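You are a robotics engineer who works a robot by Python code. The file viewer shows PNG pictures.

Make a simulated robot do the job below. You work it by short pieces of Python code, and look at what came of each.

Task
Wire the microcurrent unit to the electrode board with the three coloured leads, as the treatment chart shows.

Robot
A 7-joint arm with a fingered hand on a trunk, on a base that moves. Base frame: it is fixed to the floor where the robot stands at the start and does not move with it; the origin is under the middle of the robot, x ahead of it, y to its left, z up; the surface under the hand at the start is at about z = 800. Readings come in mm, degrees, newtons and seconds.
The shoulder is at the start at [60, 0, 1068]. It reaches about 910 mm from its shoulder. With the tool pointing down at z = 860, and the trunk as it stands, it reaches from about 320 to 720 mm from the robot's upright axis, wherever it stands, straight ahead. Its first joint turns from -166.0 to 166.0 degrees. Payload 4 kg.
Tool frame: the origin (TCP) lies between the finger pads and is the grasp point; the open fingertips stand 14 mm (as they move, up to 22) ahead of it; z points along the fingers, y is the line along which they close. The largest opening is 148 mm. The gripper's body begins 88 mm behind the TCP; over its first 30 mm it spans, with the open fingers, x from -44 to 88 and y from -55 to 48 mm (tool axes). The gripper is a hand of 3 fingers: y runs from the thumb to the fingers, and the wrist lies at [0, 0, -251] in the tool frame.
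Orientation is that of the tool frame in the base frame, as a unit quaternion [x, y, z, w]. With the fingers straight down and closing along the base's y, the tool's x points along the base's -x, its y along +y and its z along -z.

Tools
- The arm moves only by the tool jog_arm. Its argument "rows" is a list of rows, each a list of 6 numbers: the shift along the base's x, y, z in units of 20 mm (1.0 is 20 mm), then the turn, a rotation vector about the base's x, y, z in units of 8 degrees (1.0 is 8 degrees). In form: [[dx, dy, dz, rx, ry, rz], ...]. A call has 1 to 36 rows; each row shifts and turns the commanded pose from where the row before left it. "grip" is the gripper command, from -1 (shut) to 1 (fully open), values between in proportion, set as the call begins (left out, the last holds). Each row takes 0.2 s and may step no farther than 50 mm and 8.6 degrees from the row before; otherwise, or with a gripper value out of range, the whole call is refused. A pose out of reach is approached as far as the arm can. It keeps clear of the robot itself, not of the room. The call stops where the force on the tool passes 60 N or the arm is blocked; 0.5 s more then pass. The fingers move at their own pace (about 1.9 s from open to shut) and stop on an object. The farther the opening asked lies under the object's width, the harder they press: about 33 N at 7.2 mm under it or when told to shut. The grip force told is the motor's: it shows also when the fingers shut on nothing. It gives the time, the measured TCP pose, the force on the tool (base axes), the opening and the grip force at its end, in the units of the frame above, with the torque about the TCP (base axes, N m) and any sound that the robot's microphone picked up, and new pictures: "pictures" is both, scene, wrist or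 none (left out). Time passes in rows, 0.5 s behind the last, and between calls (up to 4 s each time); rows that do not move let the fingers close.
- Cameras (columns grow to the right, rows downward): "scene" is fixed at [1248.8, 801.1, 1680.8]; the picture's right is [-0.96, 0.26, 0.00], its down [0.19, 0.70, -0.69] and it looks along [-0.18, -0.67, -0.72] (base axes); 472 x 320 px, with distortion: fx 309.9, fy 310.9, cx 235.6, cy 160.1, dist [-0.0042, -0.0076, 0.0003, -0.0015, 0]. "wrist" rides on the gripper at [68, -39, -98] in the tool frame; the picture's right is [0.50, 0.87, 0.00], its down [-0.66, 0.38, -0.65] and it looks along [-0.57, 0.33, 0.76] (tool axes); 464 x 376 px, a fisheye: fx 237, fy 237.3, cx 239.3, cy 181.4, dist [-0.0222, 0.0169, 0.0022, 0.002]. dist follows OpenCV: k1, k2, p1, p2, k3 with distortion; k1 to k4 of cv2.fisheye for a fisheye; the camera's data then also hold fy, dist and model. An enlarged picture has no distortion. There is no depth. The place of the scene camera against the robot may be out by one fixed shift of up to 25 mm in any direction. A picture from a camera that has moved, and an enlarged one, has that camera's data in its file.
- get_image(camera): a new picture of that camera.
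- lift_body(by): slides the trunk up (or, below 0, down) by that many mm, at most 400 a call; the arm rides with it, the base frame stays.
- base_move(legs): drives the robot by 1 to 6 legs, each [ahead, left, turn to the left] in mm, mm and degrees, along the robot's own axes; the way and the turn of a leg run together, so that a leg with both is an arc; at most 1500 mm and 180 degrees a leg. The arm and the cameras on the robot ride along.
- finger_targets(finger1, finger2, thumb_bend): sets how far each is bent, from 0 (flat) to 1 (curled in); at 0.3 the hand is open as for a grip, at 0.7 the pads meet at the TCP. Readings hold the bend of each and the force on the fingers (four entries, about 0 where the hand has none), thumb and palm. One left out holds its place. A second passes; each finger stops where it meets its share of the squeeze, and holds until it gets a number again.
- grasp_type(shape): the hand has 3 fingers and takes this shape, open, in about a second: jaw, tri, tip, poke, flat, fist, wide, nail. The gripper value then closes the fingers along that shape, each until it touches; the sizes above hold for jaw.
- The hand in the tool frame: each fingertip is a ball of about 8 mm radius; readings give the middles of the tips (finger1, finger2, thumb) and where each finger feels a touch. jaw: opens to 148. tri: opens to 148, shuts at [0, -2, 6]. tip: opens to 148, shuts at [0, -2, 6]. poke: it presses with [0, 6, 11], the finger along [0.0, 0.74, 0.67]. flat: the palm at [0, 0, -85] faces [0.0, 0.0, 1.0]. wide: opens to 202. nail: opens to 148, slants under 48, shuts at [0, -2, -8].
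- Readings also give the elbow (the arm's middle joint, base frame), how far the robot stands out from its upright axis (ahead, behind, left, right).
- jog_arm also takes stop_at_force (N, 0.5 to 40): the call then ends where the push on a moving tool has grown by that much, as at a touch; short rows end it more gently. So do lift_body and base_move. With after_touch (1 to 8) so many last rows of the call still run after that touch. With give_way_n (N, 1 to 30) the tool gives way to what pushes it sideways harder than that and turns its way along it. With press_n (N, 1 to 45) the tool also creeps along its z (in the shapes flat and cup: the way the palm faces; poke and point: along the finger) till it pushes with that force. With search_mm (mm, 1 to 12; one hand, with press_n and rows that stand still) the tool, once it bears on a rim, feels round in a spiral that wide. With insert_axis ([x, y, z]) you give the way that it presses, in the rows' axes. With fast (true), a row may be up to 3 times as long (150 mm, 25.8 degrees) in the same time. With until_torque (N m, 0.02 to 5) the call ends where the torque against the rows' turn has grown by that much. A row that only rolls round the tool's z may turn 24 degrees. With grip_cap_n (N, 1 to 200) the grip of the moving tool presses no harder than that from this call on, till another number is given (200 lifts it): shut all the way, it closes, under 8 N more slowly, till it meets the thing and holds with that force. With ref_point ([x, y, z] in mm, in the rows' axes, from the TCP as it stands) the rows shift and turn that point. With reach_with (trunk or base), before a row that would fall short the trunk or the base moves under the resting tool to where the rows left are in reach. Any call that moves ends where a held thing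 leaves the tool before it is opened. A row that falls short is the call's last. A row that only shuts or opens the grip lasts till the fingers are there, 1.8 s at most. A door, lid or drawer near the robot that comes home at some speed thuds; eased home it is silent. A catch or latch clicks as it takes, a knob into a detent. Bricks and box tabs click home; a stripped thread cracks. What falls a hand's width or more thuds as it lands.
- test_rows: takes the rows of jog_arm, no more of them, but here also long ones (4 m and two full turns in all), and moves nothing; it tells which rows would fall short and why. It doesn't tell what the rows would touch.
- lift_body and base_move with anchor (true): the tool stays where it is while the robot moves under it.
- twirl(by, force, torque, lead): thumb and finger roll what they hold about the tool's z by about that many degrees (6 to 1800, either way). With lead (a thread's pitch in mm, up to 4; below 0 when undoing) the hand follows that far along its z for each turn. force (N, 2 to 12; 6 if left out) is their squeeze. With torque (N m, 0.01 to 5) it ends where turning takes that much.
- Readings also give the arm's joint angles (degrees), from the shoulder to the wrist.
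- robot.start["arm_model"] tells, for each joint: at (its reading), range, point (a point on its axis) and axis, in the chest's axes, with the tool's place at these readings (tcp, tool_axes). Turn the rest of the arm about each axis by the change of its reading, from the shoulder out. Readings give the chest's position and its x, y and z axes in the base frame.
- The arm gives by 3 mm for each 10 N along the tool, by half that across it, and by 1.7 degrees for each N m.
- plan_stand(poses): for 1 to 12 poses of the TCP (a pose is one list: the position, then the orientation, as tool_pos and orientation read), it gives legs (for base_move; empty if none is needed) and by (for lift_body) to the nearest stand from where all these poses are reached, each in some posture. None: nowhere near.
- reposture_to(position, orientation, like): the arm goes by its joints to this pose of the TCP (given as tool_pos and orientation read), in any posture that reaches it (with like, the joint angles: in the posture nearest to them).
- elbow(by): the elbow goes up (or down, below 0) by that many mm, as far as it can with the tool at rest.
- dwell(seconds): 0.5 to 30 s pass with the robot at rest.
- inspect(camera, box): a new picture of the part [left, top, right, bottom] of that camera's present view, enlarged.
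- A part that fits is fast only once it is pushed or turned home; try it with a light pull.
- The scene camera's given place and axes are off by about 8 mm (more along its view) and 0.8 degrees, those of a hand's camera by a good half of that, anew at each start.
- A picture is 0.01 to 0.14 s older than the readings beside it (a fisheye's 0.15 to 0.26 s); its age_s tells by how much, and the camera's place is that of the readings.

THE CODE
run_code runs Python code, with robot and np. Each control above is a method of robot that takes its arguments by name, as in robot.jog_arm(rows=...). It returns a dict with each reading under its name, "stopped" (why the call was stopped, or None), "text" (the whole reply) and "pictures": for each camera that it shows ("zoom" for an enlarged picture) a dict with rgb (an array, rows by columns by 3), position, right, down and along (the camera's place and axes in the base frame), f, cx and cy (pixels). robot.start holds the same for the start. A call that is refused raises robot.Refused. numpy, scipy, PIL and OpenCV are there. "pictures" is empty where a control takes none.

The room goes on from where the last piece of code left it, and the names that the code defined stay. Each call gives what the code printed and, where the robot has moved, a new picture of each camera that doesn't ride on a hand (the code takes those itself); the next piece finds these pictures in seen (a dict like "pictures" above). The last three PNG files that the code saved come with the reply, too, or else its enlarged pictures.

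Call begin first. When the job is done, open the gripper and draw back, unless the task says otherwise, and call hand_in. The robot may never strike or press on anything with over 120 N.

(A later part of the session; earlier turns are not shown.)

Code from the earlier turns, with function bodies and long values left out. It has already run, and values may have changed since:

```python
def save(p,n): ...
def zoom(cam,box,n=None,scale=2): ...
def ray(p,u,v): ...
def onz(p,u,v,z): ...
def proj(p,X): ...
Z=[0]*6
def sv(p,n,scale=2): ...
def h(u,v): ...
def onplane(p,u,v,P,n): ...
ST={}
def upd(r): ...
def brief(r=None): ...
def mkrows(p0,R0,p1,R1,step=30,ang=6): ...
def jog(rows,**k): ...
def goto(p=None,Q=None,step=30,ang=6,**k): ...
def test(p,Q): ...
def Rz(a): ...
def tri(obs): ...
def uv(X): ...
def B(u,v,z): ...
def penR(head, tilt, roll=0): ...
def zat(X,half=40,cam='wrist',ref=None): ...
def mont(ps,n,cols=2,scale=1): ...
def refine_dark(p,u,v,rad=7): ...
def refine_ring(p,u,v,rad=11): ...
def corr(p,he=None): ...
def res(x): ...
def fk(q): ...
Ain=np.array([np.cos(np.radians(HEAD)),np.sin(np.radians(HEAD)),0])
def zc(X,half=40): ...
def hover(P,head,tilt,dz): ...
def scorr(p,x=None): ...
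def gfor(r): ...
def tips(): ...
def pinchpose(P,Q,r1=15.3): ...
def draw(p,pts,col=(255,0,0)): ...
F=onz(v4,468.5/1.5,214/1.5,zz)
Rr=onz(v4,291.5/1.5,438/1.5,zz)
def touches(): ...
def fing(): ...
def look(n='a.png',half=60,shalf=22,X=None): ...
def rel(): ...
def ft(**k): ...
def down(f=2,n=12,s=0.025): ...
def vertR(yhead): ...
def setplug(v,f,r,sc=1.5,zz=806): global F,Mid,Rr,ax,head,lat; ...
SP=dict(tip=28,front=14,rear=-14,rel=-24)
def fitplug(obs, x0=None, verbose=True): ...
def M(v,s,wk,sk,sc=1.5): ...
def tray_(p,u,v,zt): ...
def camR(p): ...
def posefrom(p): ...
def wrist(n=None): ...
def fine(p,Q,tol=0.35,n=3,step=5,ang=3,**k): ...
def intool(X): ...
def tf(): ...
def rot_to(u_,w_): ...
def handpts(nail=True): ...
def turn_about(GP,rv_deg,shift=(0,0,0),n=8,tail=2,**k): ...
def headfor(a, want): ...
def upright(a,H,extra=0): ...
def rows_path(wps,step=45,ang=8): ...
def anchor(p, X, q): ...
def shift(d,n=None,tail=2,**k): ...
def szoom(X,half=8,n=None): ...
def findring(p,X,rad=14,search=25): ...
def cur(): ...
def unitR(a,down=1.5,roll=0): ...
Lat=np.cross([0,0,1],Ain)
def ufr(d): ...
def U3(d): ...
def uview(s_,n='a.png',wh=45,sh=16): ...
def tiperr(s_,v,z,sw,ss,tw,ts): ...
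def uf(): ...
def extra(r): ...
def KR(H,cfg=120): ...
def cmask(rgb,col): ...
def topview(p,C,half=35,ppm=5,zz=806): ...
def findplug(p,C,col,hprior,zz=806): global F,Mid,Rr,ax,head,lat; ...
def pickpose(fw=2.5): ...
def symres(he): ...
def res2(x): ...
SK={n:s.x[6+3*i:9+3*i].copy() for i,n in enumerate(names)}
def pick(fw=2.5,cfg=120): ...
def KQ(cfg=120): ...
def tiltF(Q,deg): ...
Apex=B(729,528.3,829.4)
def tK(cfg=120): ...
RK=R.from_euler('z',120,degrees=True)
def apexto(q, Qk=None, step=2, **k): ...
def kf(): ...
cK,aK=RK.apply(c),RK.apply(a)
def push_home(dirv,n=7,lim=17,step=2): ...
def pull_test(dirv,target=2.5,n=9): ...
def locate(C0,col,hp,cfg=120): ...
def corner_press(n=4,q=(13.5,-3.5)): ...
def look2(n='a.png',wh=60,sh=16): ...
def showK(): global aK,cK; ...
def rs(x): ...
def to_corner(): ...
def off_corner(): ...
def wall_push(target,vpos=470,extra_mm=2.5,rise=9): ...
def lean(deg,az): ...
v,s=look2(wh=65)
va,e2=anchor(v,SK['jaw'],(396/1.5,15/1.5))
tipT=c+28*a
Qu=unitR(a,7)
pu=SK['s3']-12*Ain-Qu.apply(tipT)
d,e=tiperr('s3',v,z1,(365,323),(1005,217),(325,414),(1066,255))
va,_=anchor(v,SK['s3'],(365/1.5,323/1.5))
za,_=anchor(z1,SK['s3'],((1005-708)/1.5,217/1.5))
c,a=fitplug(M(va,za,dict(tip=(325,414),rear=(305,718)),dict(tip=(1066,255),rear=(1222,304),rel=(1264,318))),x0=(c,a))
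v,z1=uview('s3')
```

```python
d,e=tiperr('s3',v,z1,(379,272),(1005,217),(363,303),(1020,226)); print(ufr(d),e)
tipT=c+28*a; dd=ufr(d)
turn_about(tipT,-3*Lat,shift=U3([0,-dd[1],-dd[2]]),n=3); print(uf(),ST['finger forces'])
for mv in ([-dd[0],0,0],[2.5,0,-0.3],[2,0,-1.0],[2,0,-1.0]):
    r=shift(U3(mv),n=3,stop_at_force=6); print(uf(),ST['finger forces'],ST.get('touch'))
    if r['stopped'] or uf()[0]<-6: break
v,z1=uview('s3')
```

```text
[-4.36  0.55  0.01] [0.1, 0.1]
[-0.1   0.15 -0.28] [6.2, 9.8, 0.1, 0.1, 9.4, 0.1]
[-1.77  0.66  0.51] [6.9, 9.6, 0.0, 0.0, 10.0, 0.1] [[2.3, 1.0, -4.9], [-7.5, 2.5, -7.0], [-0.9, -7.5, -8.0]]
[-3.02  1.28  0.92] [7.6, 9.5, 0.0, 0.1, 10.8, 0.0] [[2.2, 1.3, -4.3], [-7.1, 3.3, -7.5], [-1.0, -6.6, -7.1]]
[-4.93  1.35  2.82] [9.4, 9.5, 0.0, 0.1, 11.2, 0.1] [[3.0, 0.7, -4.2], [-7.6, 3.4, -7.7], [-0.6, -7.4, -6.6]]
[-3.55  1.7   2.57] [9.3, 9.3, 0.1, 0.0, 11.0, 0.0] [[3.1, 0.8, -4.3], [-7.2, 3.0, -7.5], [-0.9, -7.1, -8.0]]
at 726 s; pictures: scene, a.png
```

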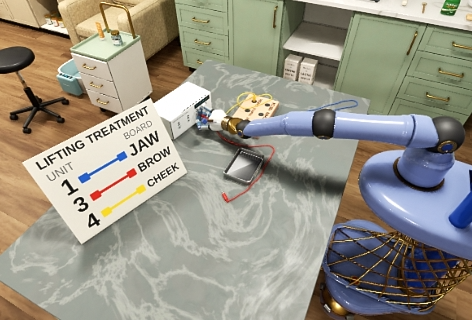

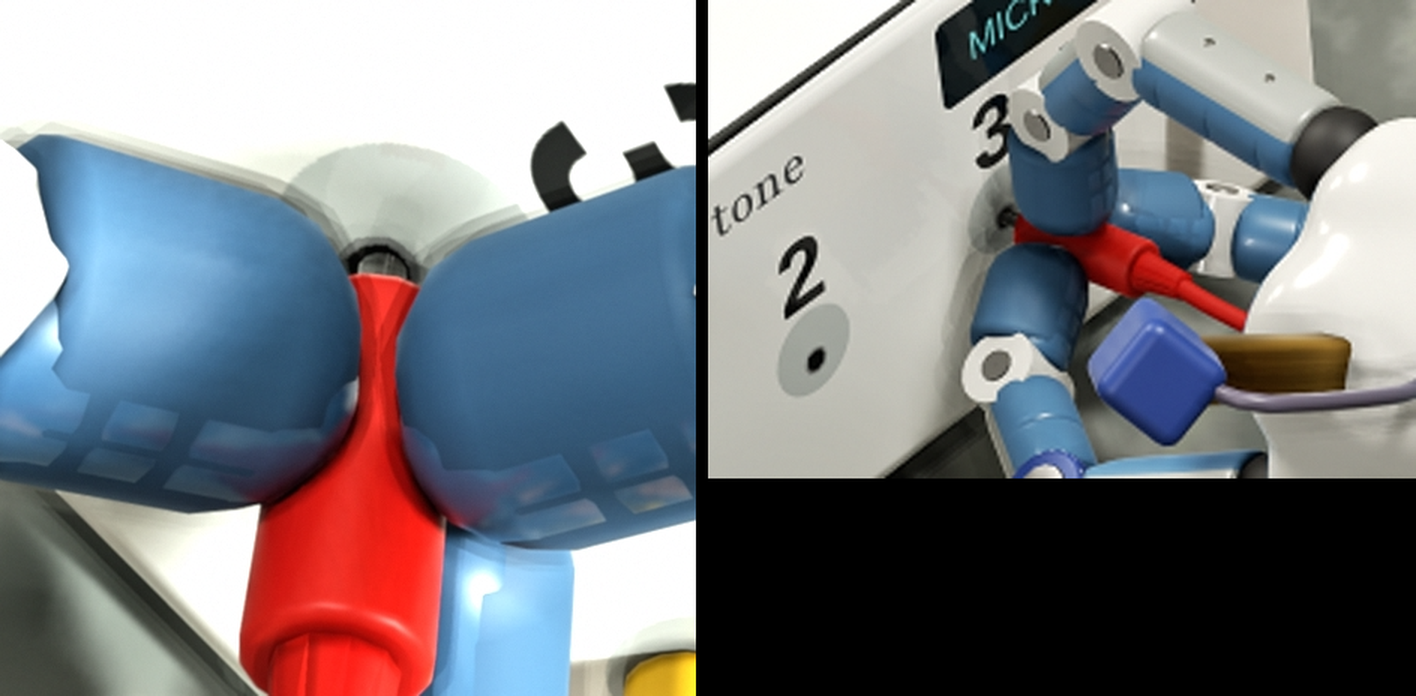

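```python
r=shift(U3([2,0,-0.3]),n=3,stop_at_force=6); print(uf(),ST['finger forces'],ST.get('touch'))
jog([Z]*3,grip=gfor(16.5)); va=zc(SK['s3']-20*Ain,60)
shift(U3([-10,0,0.5]),n=3,tail=1); vb=zc(SK['s3']-20*Ain,60); sb=szoom(SK['s3']-15*Ain,16)
jog([Z]*5,grip=-1,grip_cap_n=14); print(uf(),ST['finger forces'],ST.get('touch'))
vc=zc(SK['s3']-20*Ain,60); mont([va,vb,vc,sb],'a.png')
```

```text
[-6.5   2.28  2.95] [10.4, 9.3, 0.0, 0.1, 11.8, 0.1] [[3.1, 1.4, -4.1], [-8.0, 3.5, -8.1], [-1.3, -6.8, -6.3]]
[0.23 0.49 0.42] [7.6, 7.7, 0.0, 0.1, 8.1, 0.0] [[1.7, 0.2, -1.8], [-7.8, 0.9, -5.8], [-2.0, -9.1, -6.8]]
at 735 s; pictures: scene, a.png
```

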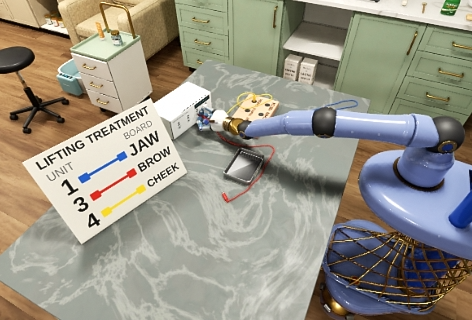

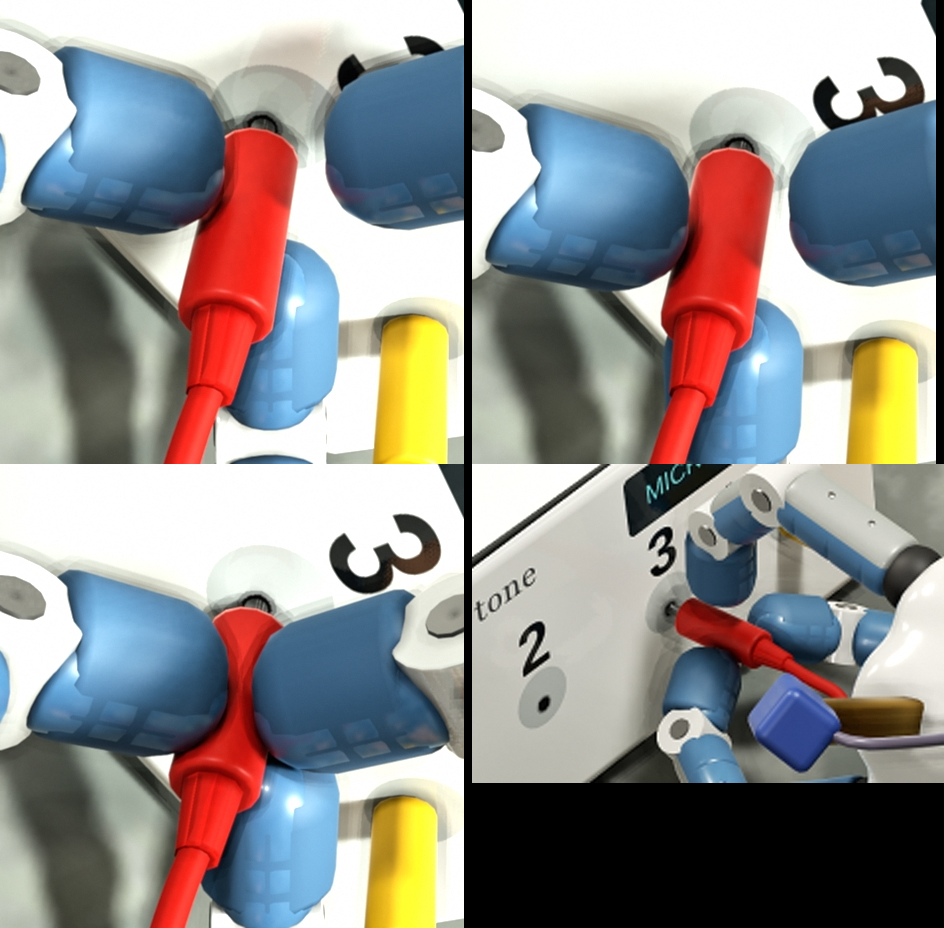

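```python
print(push_home(Ain,n=9)); print(ST.get('touch'))
v,z1=uview('s3')
```

```text
[1103.5 -240.3  850. ] [-3.75  3.12  1.38] [12.4, 12.0, 0.1, 0.0, 11.8, 0.0] []
[1104.6 -242.   850.2] [-4.38  5.07  1.36] [13.6, 13.2, 0.1, 0.0, 13.1, 0.0] []
[1106.4 -243.2  850.2] [-6.8   7.51  2.37] [15.8, 14.2, 0.1, 0.1, 14.1, 0.0] []
[1106.6 -244.3  851.5] [-7.38 10.72  2.72] [16.6, 14.2, 0.0, 0.1, 14.9, 0.0] []
[1108.5 -245.7  850.4] [-5.65  8.75  3.08] [16.3, 14.0, 0.0, 0.0, 14.4, 0.0] ['heard: snap']
[1109.1 -247.2  850.9] [-7.23  9.96  3.29] [16.5, 14.4, 0.0, 0.0, 14.8, 0.0] []
True
[[1.6, -0.4, -2.0], [-7.4, -0.1, -4.1], [-2.3, -9.0, -5.2]]
at 741 s; pictures: scene, a.png
```

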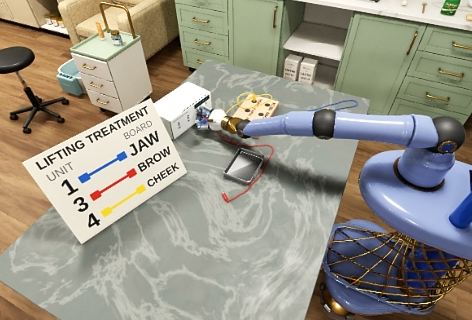

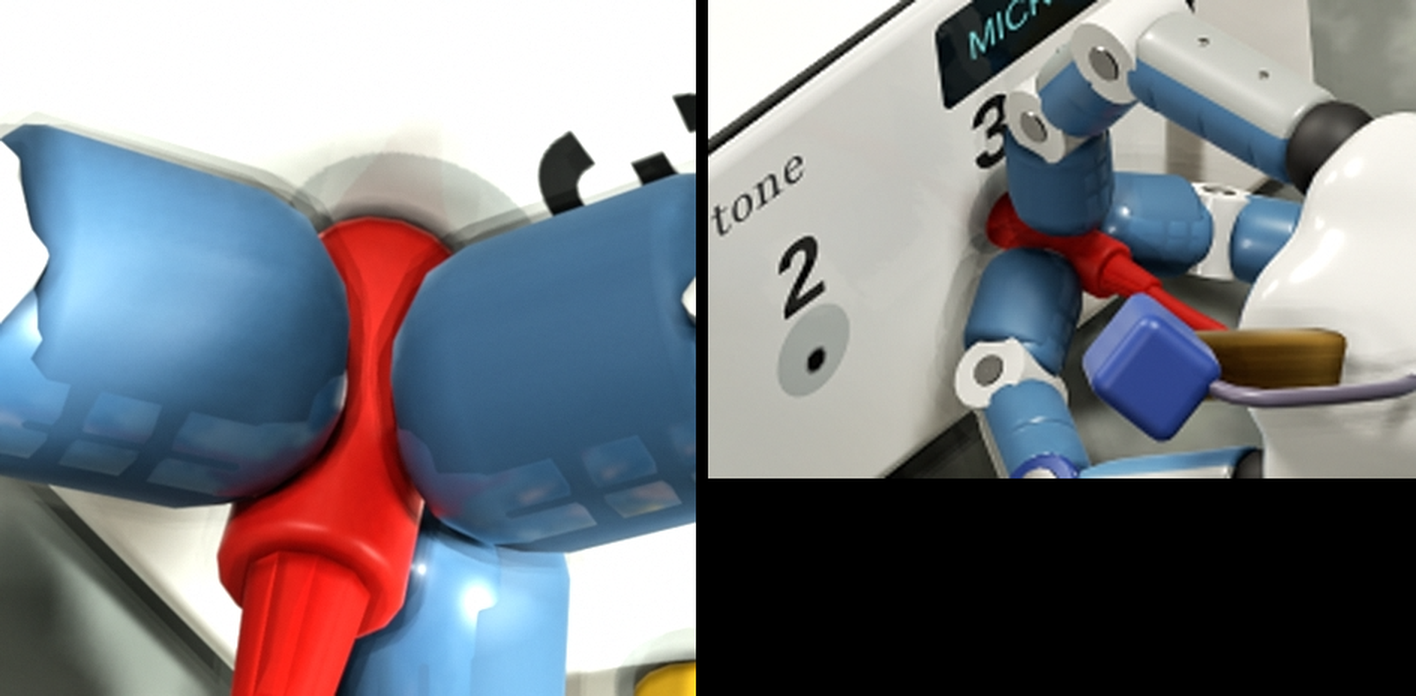

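```python
pull_test(Ain,n=14)
def leave_unit():
    jog([Z]*3,grip=gfor(27))
    turn_about(np.array([0,0,-8.]),5*Lat,shift=U3([-14,0,2]),n=5,stop_at_force=4); print(uf())
    turn_about(np.array([0,0,-8.]),8*Lat,shift=U3([-26,0,22]),n=8,stop_at_force=4); print(uf(),ST['finger forces'])
    goto(cur()[0]+U3([-25,0,50]),None,step=6,stop_at_force=4)
leave_unit()
goto(B(720,600,960),penR(-45,15,240),step=12,ang=5)
zs=scorr(zoom('scene',[160,95,320,210],'a.png'))
```

```text
pull 5.3 [1107.5 -245.6  850.7] []
[ 0.04  0.21 -0.28]
[ 0.26 -0.1  -0.54] [0.0, 0.1, 0.0, 0.1, 0.0, 0.0]
at 758 s; pictures: scene, a.png
```

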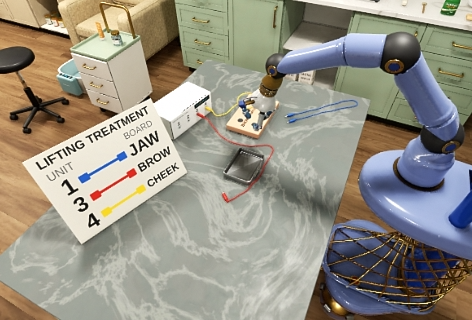

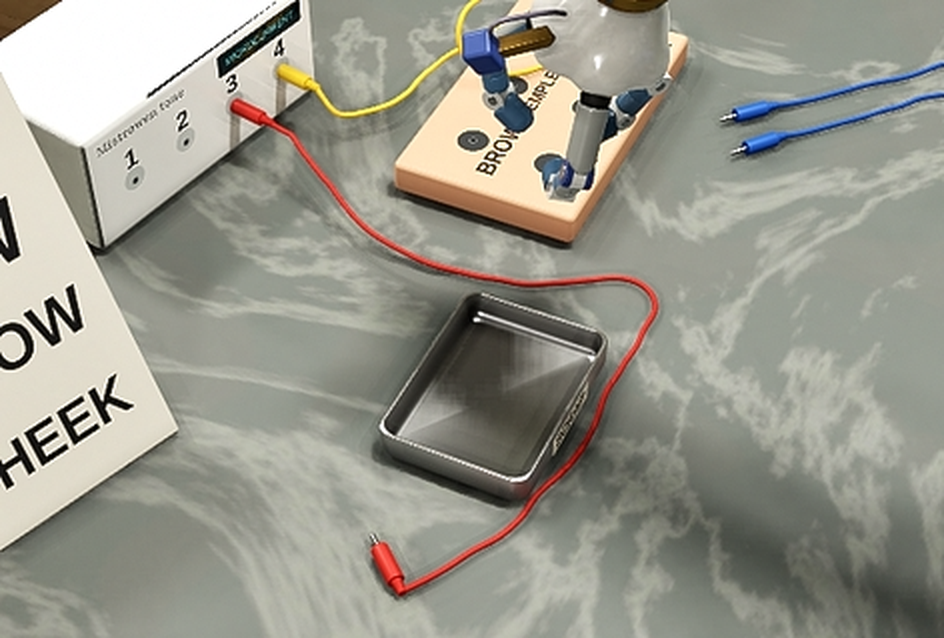

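```python
C0=onz(zs,*h(386,563),806); Tp=onz(zs,*h(372,535),806); hp=np.degrees(np.arctan2(*(Tp-C0)[[1,0]])); print(uv(C0),hp,[uv(onz(zs,*h(*q),819)) for q in [(380,432),(527,482)]])
r=upd(robot.base_move(legs=[[0,230,0]])); print(uv(np.r_[ST['robot x, y, heading'][:2],0]))
jog([Z]*2,grip=gfor(24))
v,im=locate(C0,'red',hp); w=wrist(); mont([im,draw(v,[F,Rr],(0,0,0)),w],'a.png',cols=3); rel(); print(ST['joint angles'])
```

```text
[723.81 854.23 806.  ] -82.72604094000037 [array([770.34, 768.18, 819.  ]), array([665.5 , 767.38, 819.  ])]
[ 87.38 776.35   0.  ]
plug mid [1103.27  174.12  806.  ] [722.88 851.44 806.  ] head -81.5 extent 31.5 12.8 ext 0.0
tip [[37.3, 16.0, 16.9], [16.3, -19.3, 16.4], [-3.8, 16.9, 16.2]]
touch [None, None, None]
[-20.9, 59.6, -24.9, 68.1, 25.5, 57.6, 64.7]
at 766 s; pictures: scene, a.png
```

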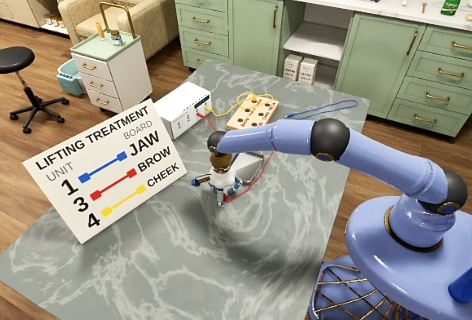

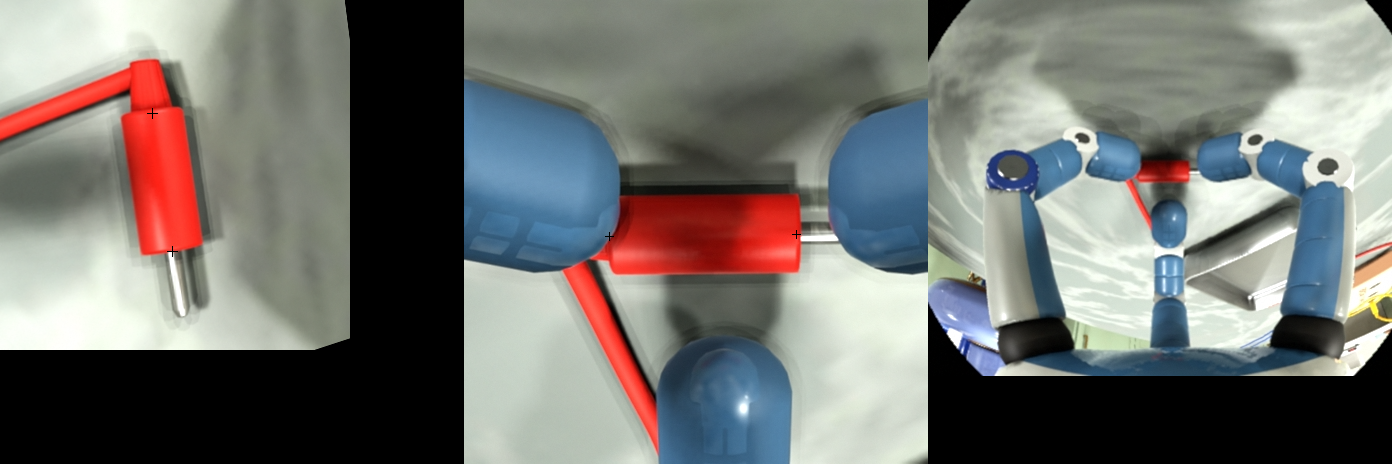

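```python
setplug(v,(801-464,233),(611-464,234),sc=1.0)
pick(2.5)
goto(B(650,800,865),KR(-50),step=8,ang=5)
r=upd(robot.base_move(legs=[[0,-230,0]])); print(uv(np.r_[ST['robot x, y, heading'][:2],0]),ST['finger forces'])
goto(B(670,560,860),KR(10),step=6,ang=5); to_corner()
va=zc(cur()[0],60); sa=szoom(cur()[0]+[0,5,5],45); mont([va,sa],'a.png',scale=1.4)
```

```text
plug [1105.71  159.6   806.  ] [1101.71  187.71  806.  ] head -81.89025376076452 len 28.38769712780046
tip [[27.0, 14.7, 2.4], [14.3, -9.1, 2.8], [3.7, 12.4, 2.1]]
touch [[24.2, 10.1, 0.0], [14.8, -5.5, -0.4], [4.4, 5.8, 0.9]]
[4.8, 5.8, 0.0, 0.0, 1.4, 0.0] [1109.5, 173.0, 799.2]
bend [0.72, 0.71, 0.6] ff [3.7, 4.6, 0.1, 0.0, 1.2, 0.0] tips [[11.2, 6.9, -8.2], [-13.5, 7.5, -7.7], [0.0, -13.5, -9.1]] touch [[6.6, 4.1, -7.7], [-9.6, 4.1, -8.0], [-4.8, -10.6, -7.5]] gf 4.7
[ 83.33 543.36   0.  ] [3.6, 4.6, 0.0, 0.0, 1.5, 0.1]
goto err [-0.79 -0.21  2.63] 0.16
[3.5, 4.7, 0.0, 0.0, 2.1, 0.0] [[-6.1, 3.5, -8.7], [1.6, -9.4, -7.5], [10.0, 0.5, -8.4]] [5.0, 53.2, 7.7, 71.7, -7.5, 55.6, -68.5]
at 788 s; pictures: scene, a.png
```

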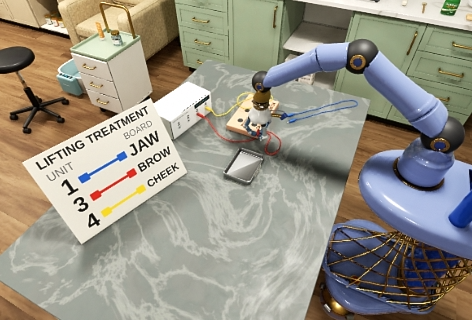

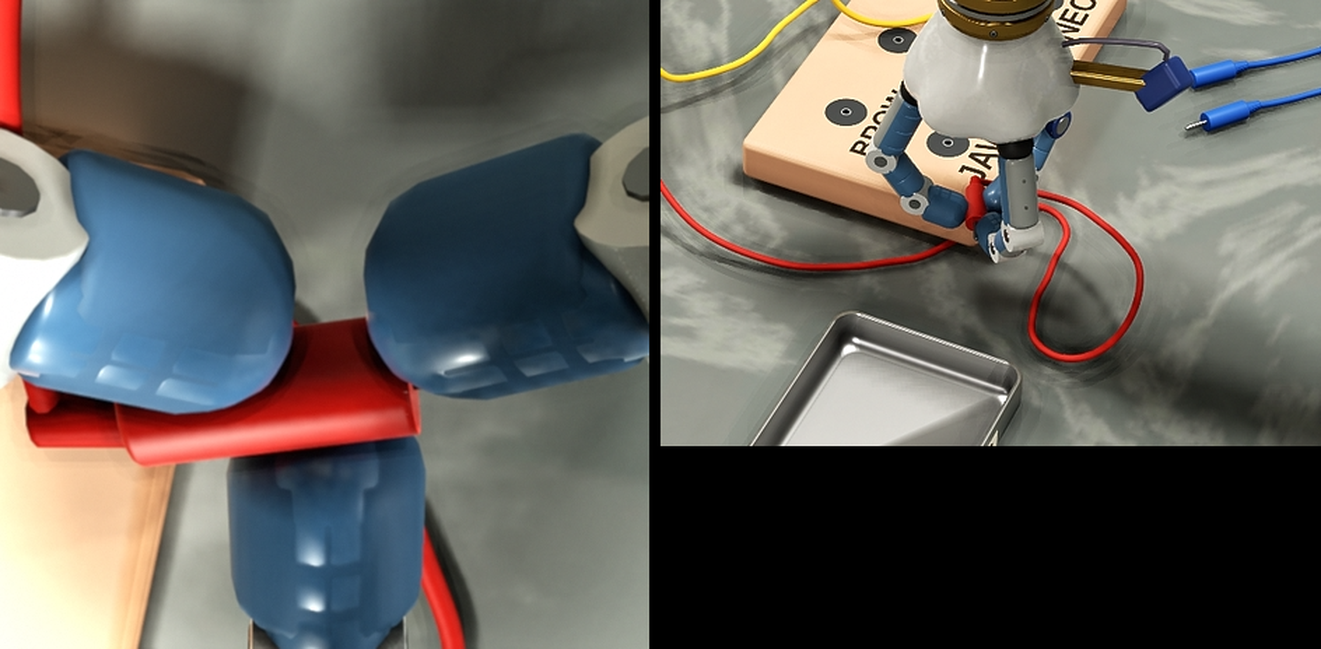

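```python
corner_press(4,q=(13.5,-4.5)); v,s=look2()
```

```text
[13.24 -5.02  2.92]
[13.12 -4.42  0.73] [ 0.09  0.25 -1.92] [3.6, 5.2, 0.0, 0.0, 3.0, 0.0] [[-6.0, 3.4, -8.6], [1.8, -9.0, -8.3], [10.2, -0.0, -7.7]]
[14.22 -5.33 -1.72] [-0.05  0.24 -3.25] [3.6, 6.3, 0.0, 0.1, 4.2, 0.0] [[-6.3, 4.3, -7.2], [1.8, -9.1, -7.4], [9.5, 1.1, -9.2]]
[13.79 -4.59 -4.18] [-2.41  1.25 -3.7 ] [4.3, 6.2, 0.0, 0.1, 4.0, 0.1] [[-7.4, 4.5, -8.9], [1.6, -8.9, -8.6], [9.9, 0.7, -9.8]]
[14.74 -4.59 -9.53] [-2.44 -0.18 -1.89] [4.2, 5.7, 0.0, 0.1, 1.9, 0.0] [[-7.1, 4.2, -9.1], [1.0, -9.8, -8.9], [7.3, -0.4, -10.4]]
at 793 s; pictures: scene, a.png
```

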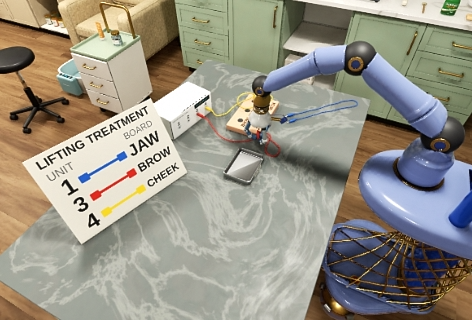

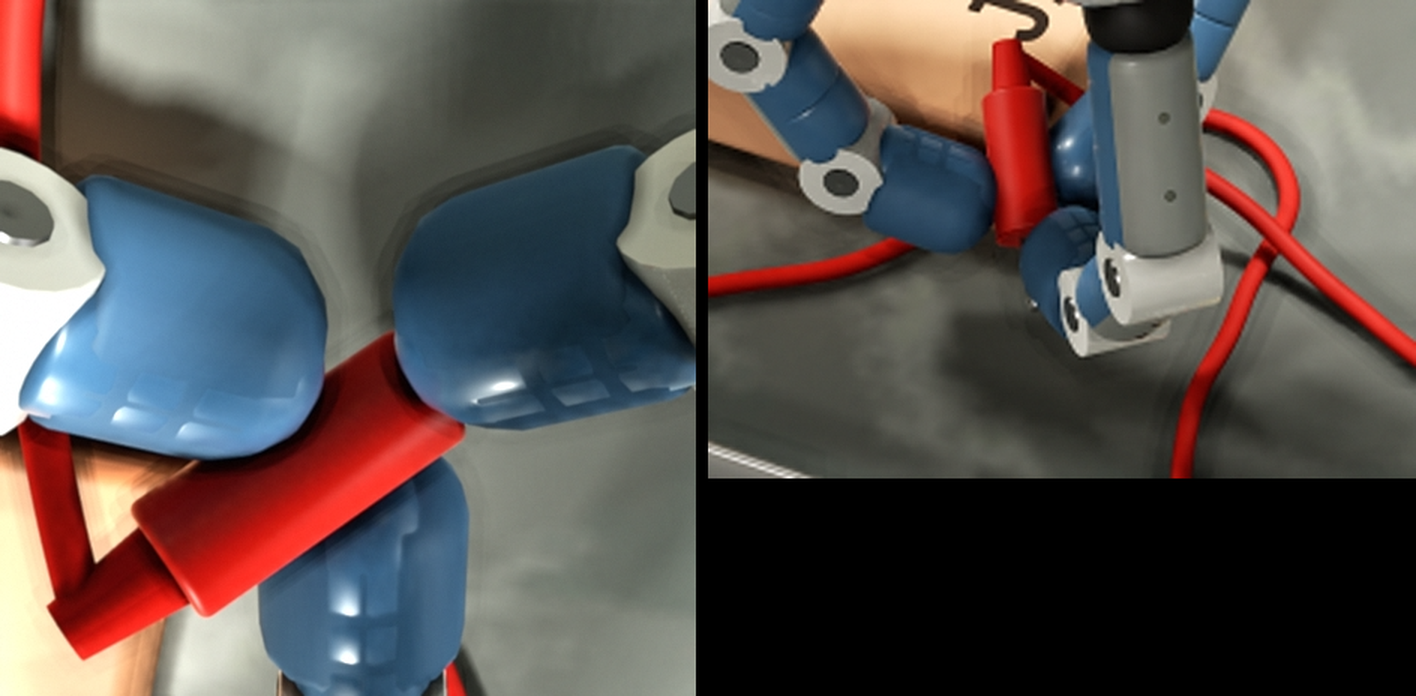

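```python
c,a=fitplug(M(v,s,dict(front=(428,380),rear=(168,561),rel=(65,631)),dict(tip=(1031,305),rear=(1013,96),rel=(1008,43))),x0=([-8,-2,-10],[0.57,0.62,0.54])); showK()
def rear_push():
    QK=KQ(); dn=np.array([0,0,1.])-aK[2]*aK; dn/=np.linalg.norm(dn); rim=cK-14*aK+6.3*dn
    q0=QK.inv().apply(Apex-cur()[0])
    shift(QK.apply([-3,0,-4]),n=3); apexto([rim[0]+4.2,rim[1],q0[2]+4])
    apexto([rim[0]+3.8,rim[1]-0.3,rim[2]-4.4],stop_at_force=3); print(kf(),tK())
    for i in range(3):
        shift(QK.apply([4,-0.9,-0.8]),n=4,stop_at_force=9); print(QK.inv().apply(Apex-cur()[0]),kf(),ST['finger forces'],tK())
        if ST['stopped']: break
rear_push(); v,s=look2()
```

```text
centre [-7.26 -1.63 -9.58] axis [0.63 0.57 0.52] angle to z 58.4 res [-0.3  0.4  0.  -0.1  0.4 -0.3  0.4  0.3  0.  -0.3  0.  -0.2 -0. ]
K centre [ 5.04 -5.47 -9.58] axis [-0.81  0.26  0.52] tip [-17.65   1.9    5.07] rear low rim [ 19.53 -10.17 -11.54]
[-1.06  0.22 -0.93] [[-6.1, 3.3, -7.5], [2.1, -9.1, -8.6], [9.0, 0.7, -10.8]]
[ 20.17  -9.42 -14.3 ] [-2.56  2.37 -0.21] [3.9, 4.6, 0.0, 0.1, 3.0, 0.0] [[-6.7, 3.0, -8.8], [1.9, -9.2, -8.7], [8.8, 1.0, -11.0]]
[ 17.25  -8.69 -13.75] [-6.86  2.97  1.05] [5.5, 4.3, 0.1, 0.0, 2.8, 0.0] [[-8.6, 4.5, -7.2], [0.0, -8.4, -8.7], [8.9, 0.3, -10.4]]
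[ 15.39  -8.54 -14.6 ] [-8.47  3.17  2.55] [6.5, 4.0, 0.0, 0.0, 1.9, 0.0] [[-10.5, 5.0, -5.0], [-1.0, -8.7, -9.0], [8.3, 1.6, -11.5]]
at 805 s; pictures: scene, a.png
```

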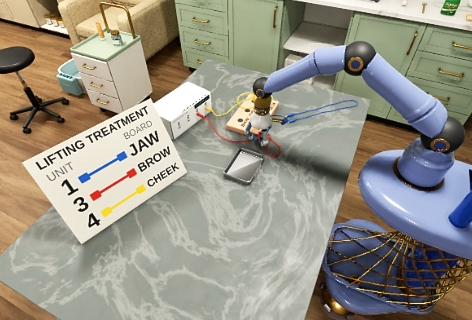

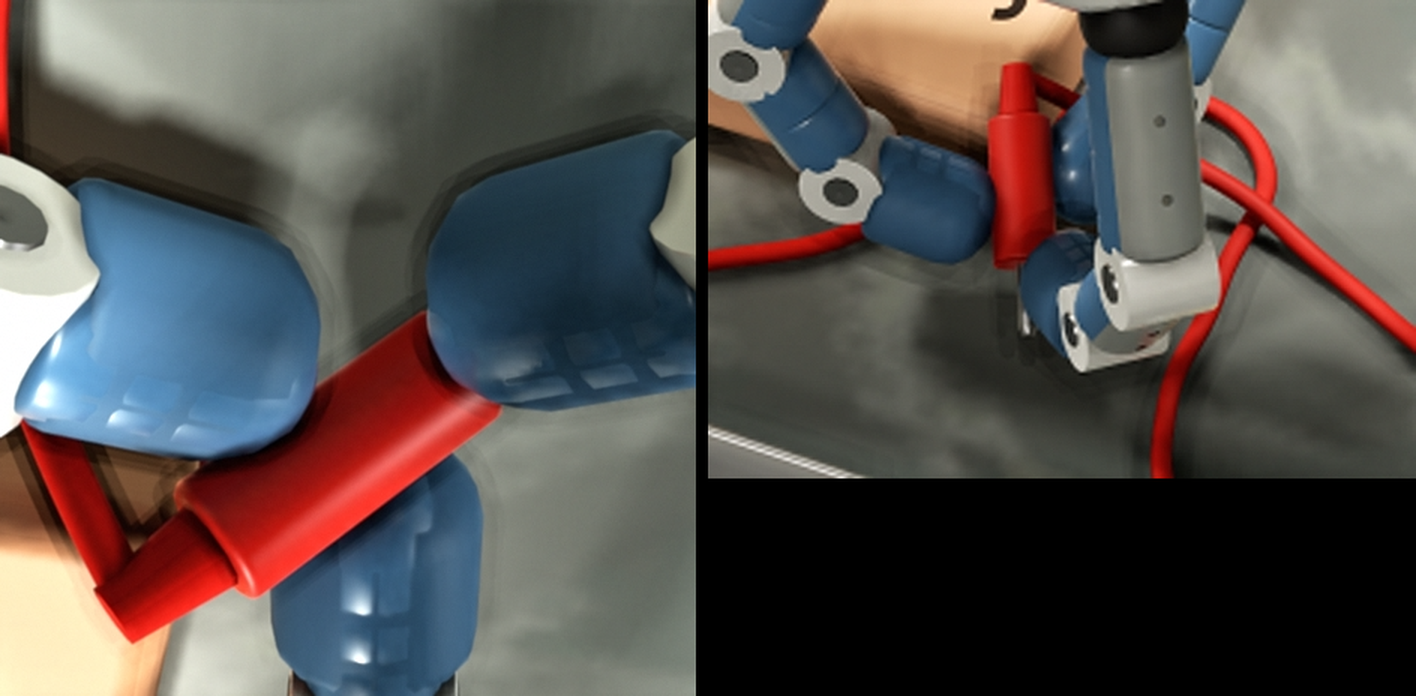

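```python
import inspect as _i
r=robot.dwell(seconds=0.5); upd(r); print(r['text'])
```

```text
time: 808.1
tool_pos: [897.4, -57.1, 814.6]
orientation: [0.486, 0.874, 0.0, -0.001]
contact_force: [1.4, 8.6, -1.9]
mean force: [1.05, 9.04, -2.8]
moment: [-0.09, 0.02, 0.04]
grip_width: 13.2
grip_force: 5.4
shape: nail
bend: [0.7, 0.72, 0.6]
finger forces: [6.6, 4.0, 0.0, 0.0, 1.9, 0.1]
fingertips: [[14.8, 8.1, -7.1], [-11.0, 9.5, -9.2], [0.0, -13.4, -10.0]]
touch: [[10.1, 7.5, -6.7], [-6.5, 5.2, -9.0], [-3.4, -6.9, -12.1]]
joint angles: [5.1, 54.6, 7.6, 73.4, -7.8, 52.6, -68.3]
elbow: [674.0, 109.8, 1237.0]
trunk travel left (down, up): [-504.0, 86.0]
robot x, y, heading: [417.7, 357.9, -40.8]
stands out: [700.0, 338.0, 330.0, 325.0]
chest position: [420.4, 357.0, 1068.8]
chest axes: [[0.7592, -0.6509, 0.0001], [0.6509, 0.7592, -0.0007], [0.0004, 0.0005, 1.0]]
at 808 s; pictures: scene
```

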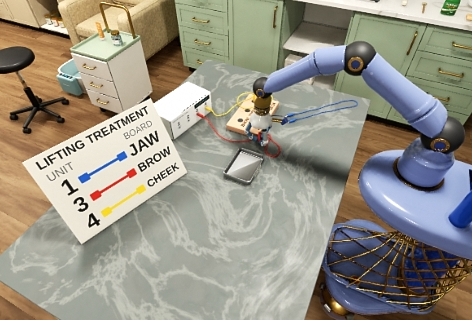

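```python
v,s=look2(wh=50,sh=14)
print(KQ().inv().apply(Apex-cur()[0]),kf(),tK(),cK,aK)
```

```text
[ 15.18  -8.41 -14.6 ] [-8.47  3.33  2.8 ] [[-11.5, 5.0, -6.7], [-1.3, -8.2, -9.0], [7.7, 0.5, -12.1]] [ 5.04 -5.47 -9.58] [-0.81  0.26  0.52]
at 808 s; pictures: a.png
```

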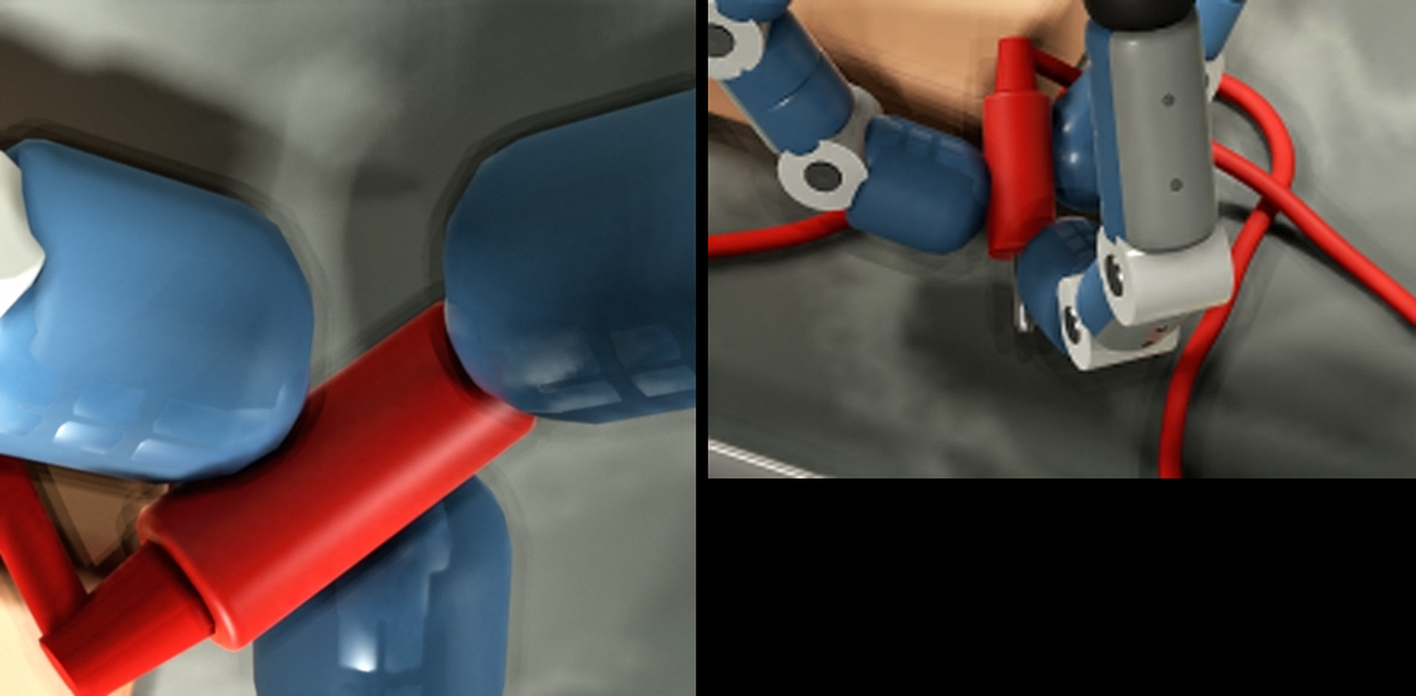

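```python
print(SP)
c,a=fitplug(M(v,s,dict(front=(488,358),rear=(192,578),rel=(66,664)),dict(tip=(1023,328),front=(1018,243),rear=(1017,98),rel=(1015,42))),(c,a)); showK()
print([np.round(RK.apply(t),1) for t in ST['fingertips']])
```

```text
{'tip': 28, 'front': 14, 'rear': -14, 'rel': -24}
centre [-4.    0.95 -8.23] axis [0.57 0.57 0.59] angle to z 53.7 res [-0.2  0.5 -0.2 -0.2  0.5 -0.3  0.3  0.1  0.4  0.5 -0.1 -0.5 -0.2 -0.5 -0. ]
K centre [ 1.18 -3.94 -8.23] axis [-0.78  0.2   0.59] tip [-20.66   1.75   8.34] rear low rim [ 15.71  -7.72 -11.44]
[array([-14.4,   8.8,  -7.1]), array([ -2.7, -14.3,  -9.2]), array([ 11.6,   6.7, -10. ])]
at 808 s; pictures: none, as the robot has not moved
```

```python
QK=KQ()
for i in range(3):
    shift(QK.apply([1.2,-0.3,0.3]),n=2,stop_at_force=5); print(QK.inv().apply(Apex-cur()[0]),kf(),ST['finger forces'],tK(),[np.round(RK.apply(t),1) for t in ST['fingertips']])
    if ST['stopped'] or kf()[0]<-12 or kf()[0]>-4: break
v,s=look2(wh=50,sh=14)
```

```text
[  8.93  -7.24 -12.79] [-1.64  1.59 -0.22] [4.3, 4.3, 0.1, 0.0, 3.4, 0.1] [[-7.4, 3.6, -2.7], [-0.5, -8.6, -8.4], [8.1, 2.5, -12.0]] [array([-11.4,   7.5,  -7.5]), array([ -0.3, -13.7,  -8.9]), array([11.1,  6.5, -9.3])]
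at 809 s; pictures: scene, a.png
```

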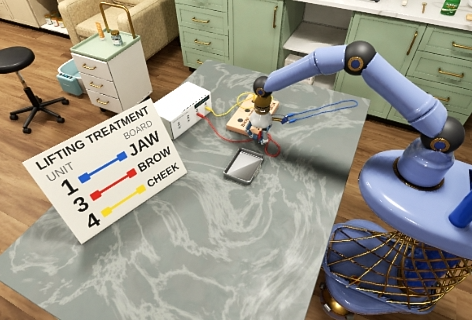

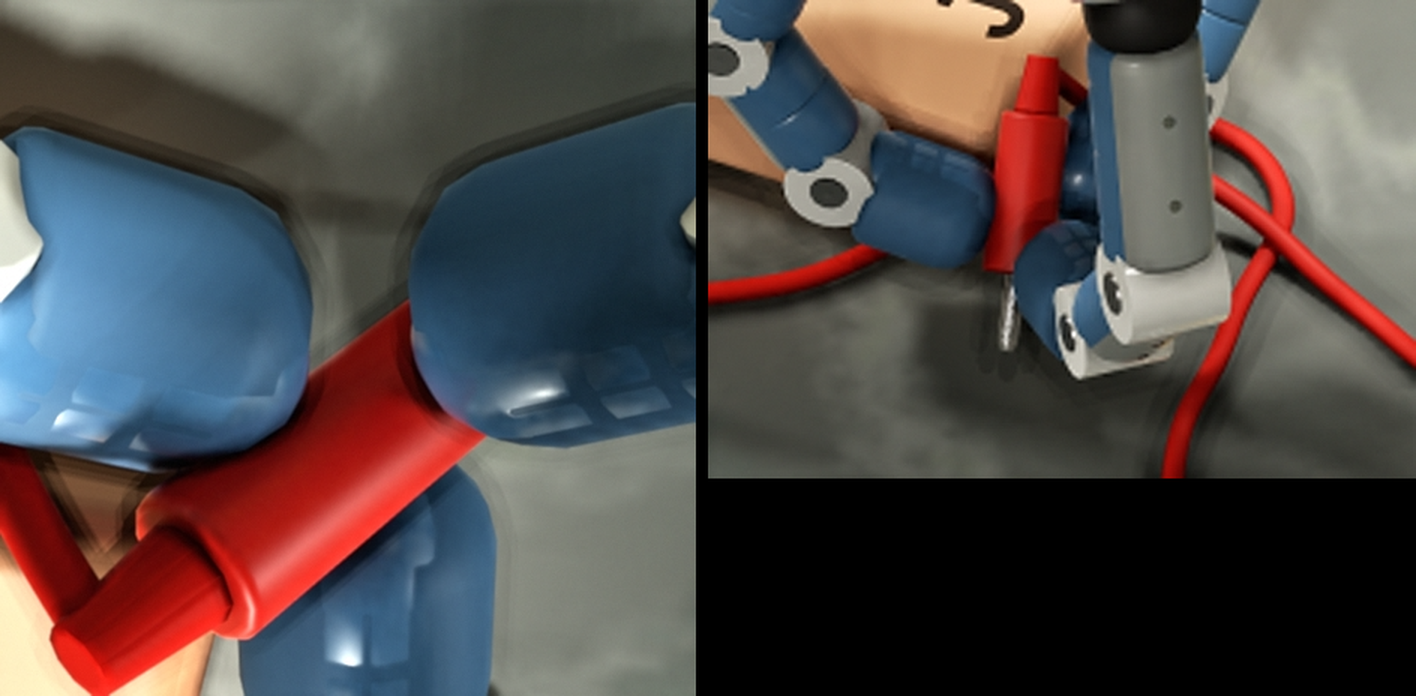

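```python
c,a=fitplug(M(v,s,dict(rear=(194,568),rel=(78,660)),dict(tip=(1006,348),front=(1014,262),rear=(1033,118),rel=(1043,58))),(c,a)); showK()
```

```text
centre [-3.89  0.29 -8.09] axis [0.39 0.57 0.72] angle to z 43.6 res [ 0.1 -0.2  0.3 -0.5  0.  -0.2  0.   0.2 -0.2 -1.  -0.5 -0.9 -0. ]
K centre [ 1.7  -3.51 -8.09] axis [-0.69  0.05  0.72] tip [-17.55  -2.1   12.2 ] rear low rim [ 15.87  -4.54 -13.89]
at 809 s; pictures: none, as the robot has not moved
```

```python
off_corner(); print(kf(),tK(),ST['finger forces'])
v=zc(cur()[0]+[0,0,-5],75); s=szoom(Apex,25)
for p in (v,s): print(proj(p,Apex)*1.5)
mont([draw(v,[Apex,SK['jaw']]),draw(s,[Apex,SK['jaw']])],'a.png',scale=1.5)
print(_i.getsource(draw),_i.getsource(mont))
```

```text
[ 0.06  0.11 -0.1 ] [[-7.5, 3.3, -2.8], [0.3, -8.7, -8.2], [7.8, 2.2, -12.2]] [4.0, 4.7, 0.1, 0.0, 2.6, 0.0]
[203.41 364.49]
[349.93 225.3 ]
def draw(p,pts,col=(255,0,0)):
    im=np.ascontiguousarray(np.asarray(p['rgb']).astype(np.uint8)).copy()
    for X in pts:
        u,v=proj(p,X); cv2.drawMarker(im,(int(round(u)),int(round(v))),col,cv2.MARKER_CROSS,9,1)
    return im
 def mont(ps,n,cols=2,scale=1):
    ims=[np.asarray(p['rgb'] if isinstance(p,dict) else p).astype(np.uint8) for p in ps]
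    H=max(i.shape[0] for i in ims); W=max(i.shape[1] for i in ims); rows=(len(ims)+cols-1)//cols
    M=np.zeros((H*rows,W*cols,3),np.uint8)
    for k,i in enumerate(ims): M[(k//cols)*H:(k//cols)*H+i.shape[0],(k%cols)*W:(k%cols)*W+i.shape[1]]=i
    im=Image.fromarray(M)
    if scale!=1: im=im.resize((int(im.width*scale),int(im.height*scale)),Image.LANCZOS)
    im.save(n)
at 812 s; pictures: scene, a.png
```

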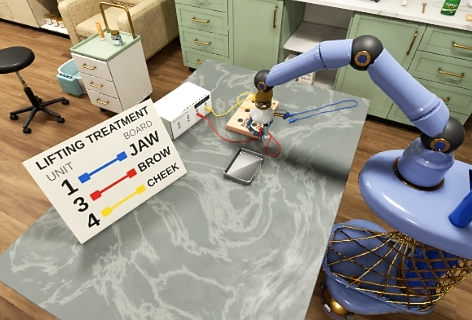

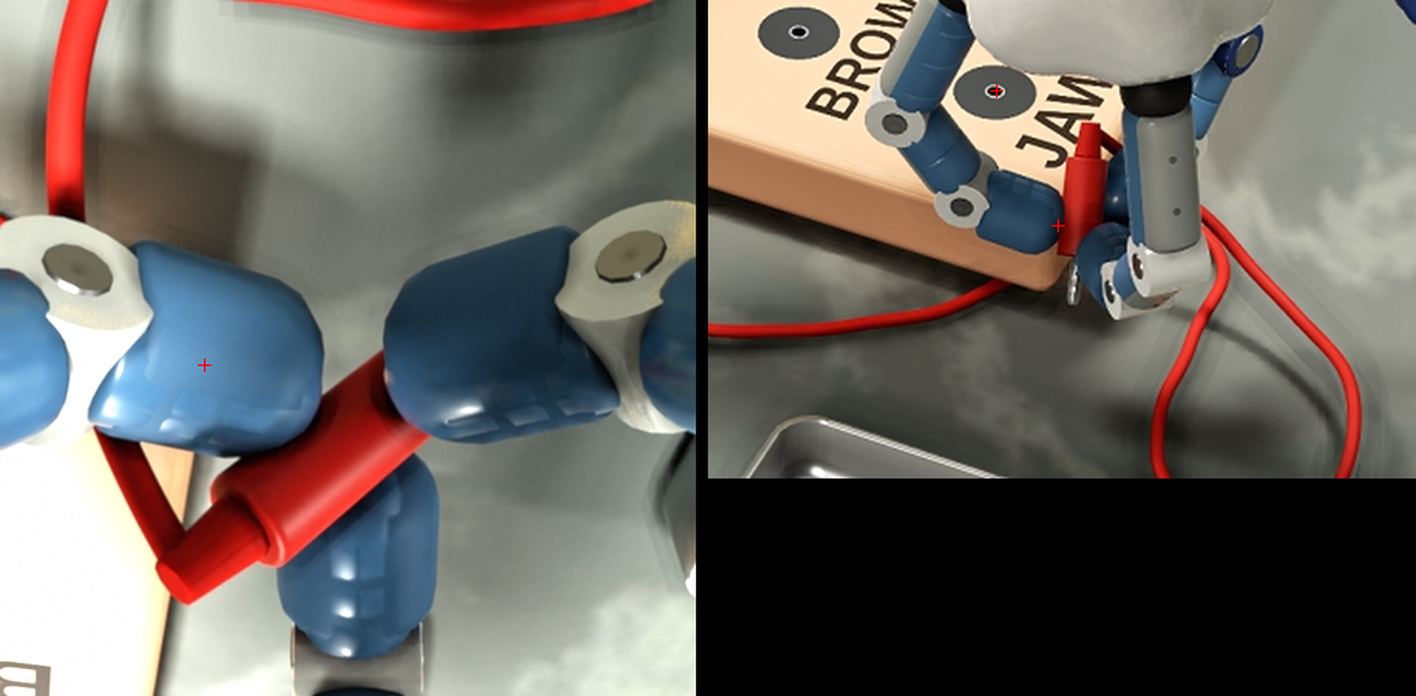

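```python
wall_push(lean(9,170),rise=11)
jog([Z]*4,grip=-1,grip_cap_n=10); print(ST['finger forces'],tK())
goto(None,KR(110),ang=5); jog([Z])
v,s=look2(wh=65)
```

```text
H -43.17586598042728 L 26.643452443164552 [706.55 472.86 833.  ] tip z 820.8031755497631
[713.41 472.74 836.58] [ 0.18 -0.01  0.08] [3.7, 4.4, 0.0, 0.1, 2.1, 0.0] [[-6.2, 3.1, -3.0], [0.7, -8.5, -8.5], [8.0, 2.1, -12.5]]
[718.2  472.89 840.82] [ 0.39 -0.52  0.44] [2.3, 3.3, 0.0, 0.0, 2.0, 0.0] [[-4.9, 3.7, -2.6], [1.3, -7.6, -8.9], [6.9, 2.2, -10.7]]
[724.04 473.25 844.93] [ 0.2  -0.17  0.15] [0.6, 2.1, 0.0, 0.0, 1.9, 0.1] [[-4.0, 2.2, -7.9], [2.0, -7.2, -9.2], [6.6, 2.0, -10.1]]
[5.3, 6.5, 0.0, 0.0, 6.0, 0.0] [[-4.7, 2.3, -3.6], [0.1, -7.7, -6.1], [5.9, 2.7, -9.6]]
at 837 s; pictures: scene, a.png
```

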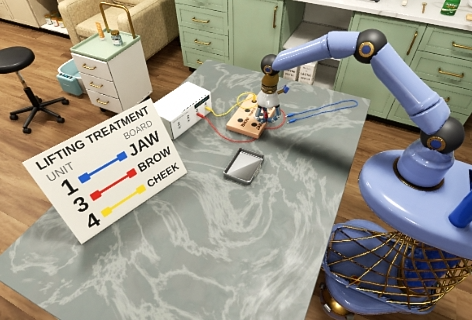

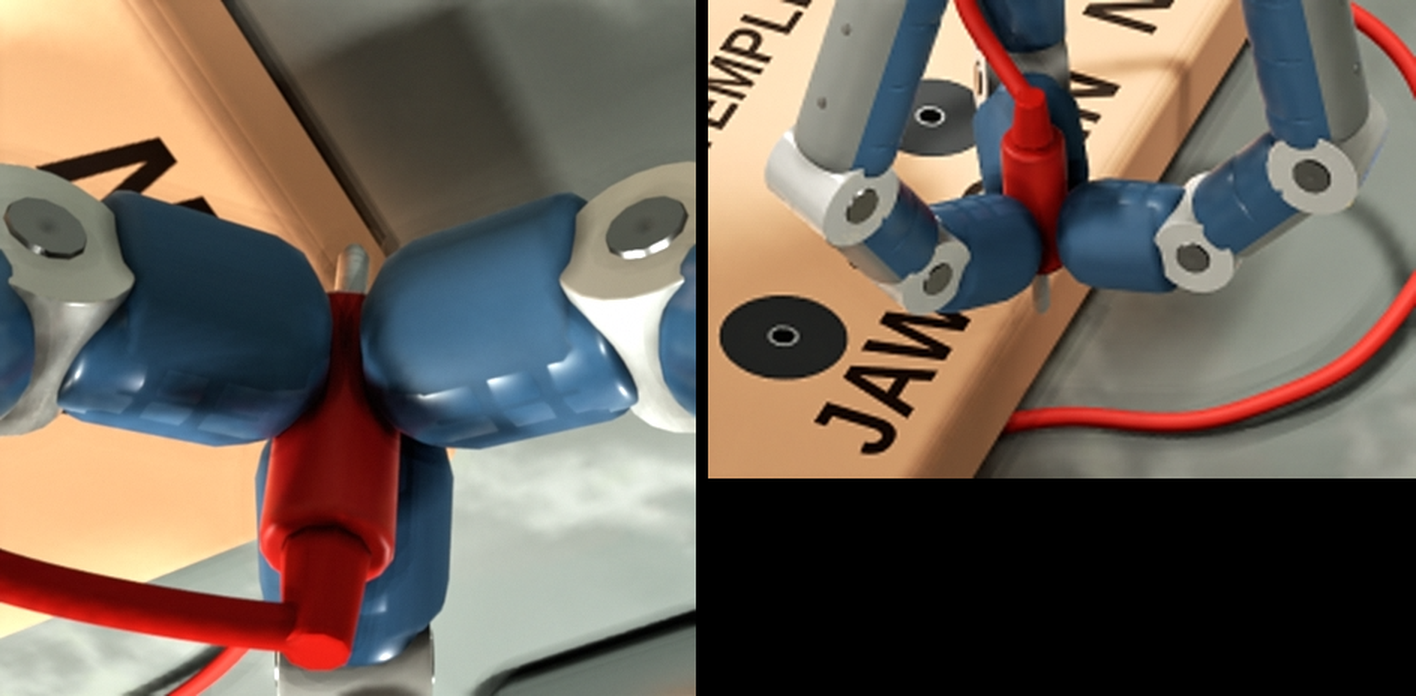

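```python
c,a=fitplug(M(v,s,dict(tip=(353,250),rear=(329,545),rel=(317,648)),dict(tip=(1043,310),front=(1040,262),rear=(1033,152),rel=(1030,98))),(np.array([0,0,-8.]),np.array([0,0,1.]))); showK()
tipT=c+28*a
for H in (110,120,132,140,150):
    Qi=upright(a,H); p=SK['brow']+[0,0,14]-Qi.apply(tipT); wr=p+Qi.apply([0,0,-251])
    print(H,uv(wr),ufr(Qi.apply([0,0,1])) if callable(ufr) else '')
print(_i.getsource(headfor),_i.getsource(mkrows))
```

```text
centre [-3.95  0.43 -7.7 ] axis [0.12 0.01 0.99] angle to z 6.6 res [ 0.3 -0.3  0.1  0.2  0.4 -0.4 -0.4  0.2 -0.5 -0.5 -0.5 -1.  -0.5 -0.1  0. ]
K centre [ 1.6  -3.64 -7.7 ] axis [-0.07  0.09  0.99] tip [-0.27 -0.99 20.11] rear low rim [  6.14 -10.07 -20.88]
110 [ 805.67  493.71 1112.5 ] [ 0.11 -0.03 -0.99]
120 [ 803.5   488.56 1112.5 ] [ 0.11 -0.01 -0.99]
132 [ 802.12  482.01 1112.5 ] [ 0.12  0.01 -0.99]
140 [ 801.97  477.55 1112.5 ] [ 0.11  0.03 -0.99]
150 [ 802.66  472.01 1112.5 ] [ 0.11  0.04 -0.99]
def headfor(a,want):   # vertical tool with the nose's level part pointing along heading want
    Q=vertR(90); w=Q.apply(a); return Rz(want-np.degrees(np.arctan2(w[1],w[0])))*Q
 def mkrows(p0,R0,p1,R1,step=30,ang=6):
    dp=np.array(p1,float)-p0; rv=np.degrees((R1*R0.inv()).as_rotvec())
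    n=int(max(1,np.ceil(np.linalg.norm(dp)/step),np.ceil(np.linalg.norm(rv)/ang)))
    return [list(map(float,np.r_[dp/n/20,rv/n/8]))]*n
at 837 s; pictures: none, as the robot has not moved
```

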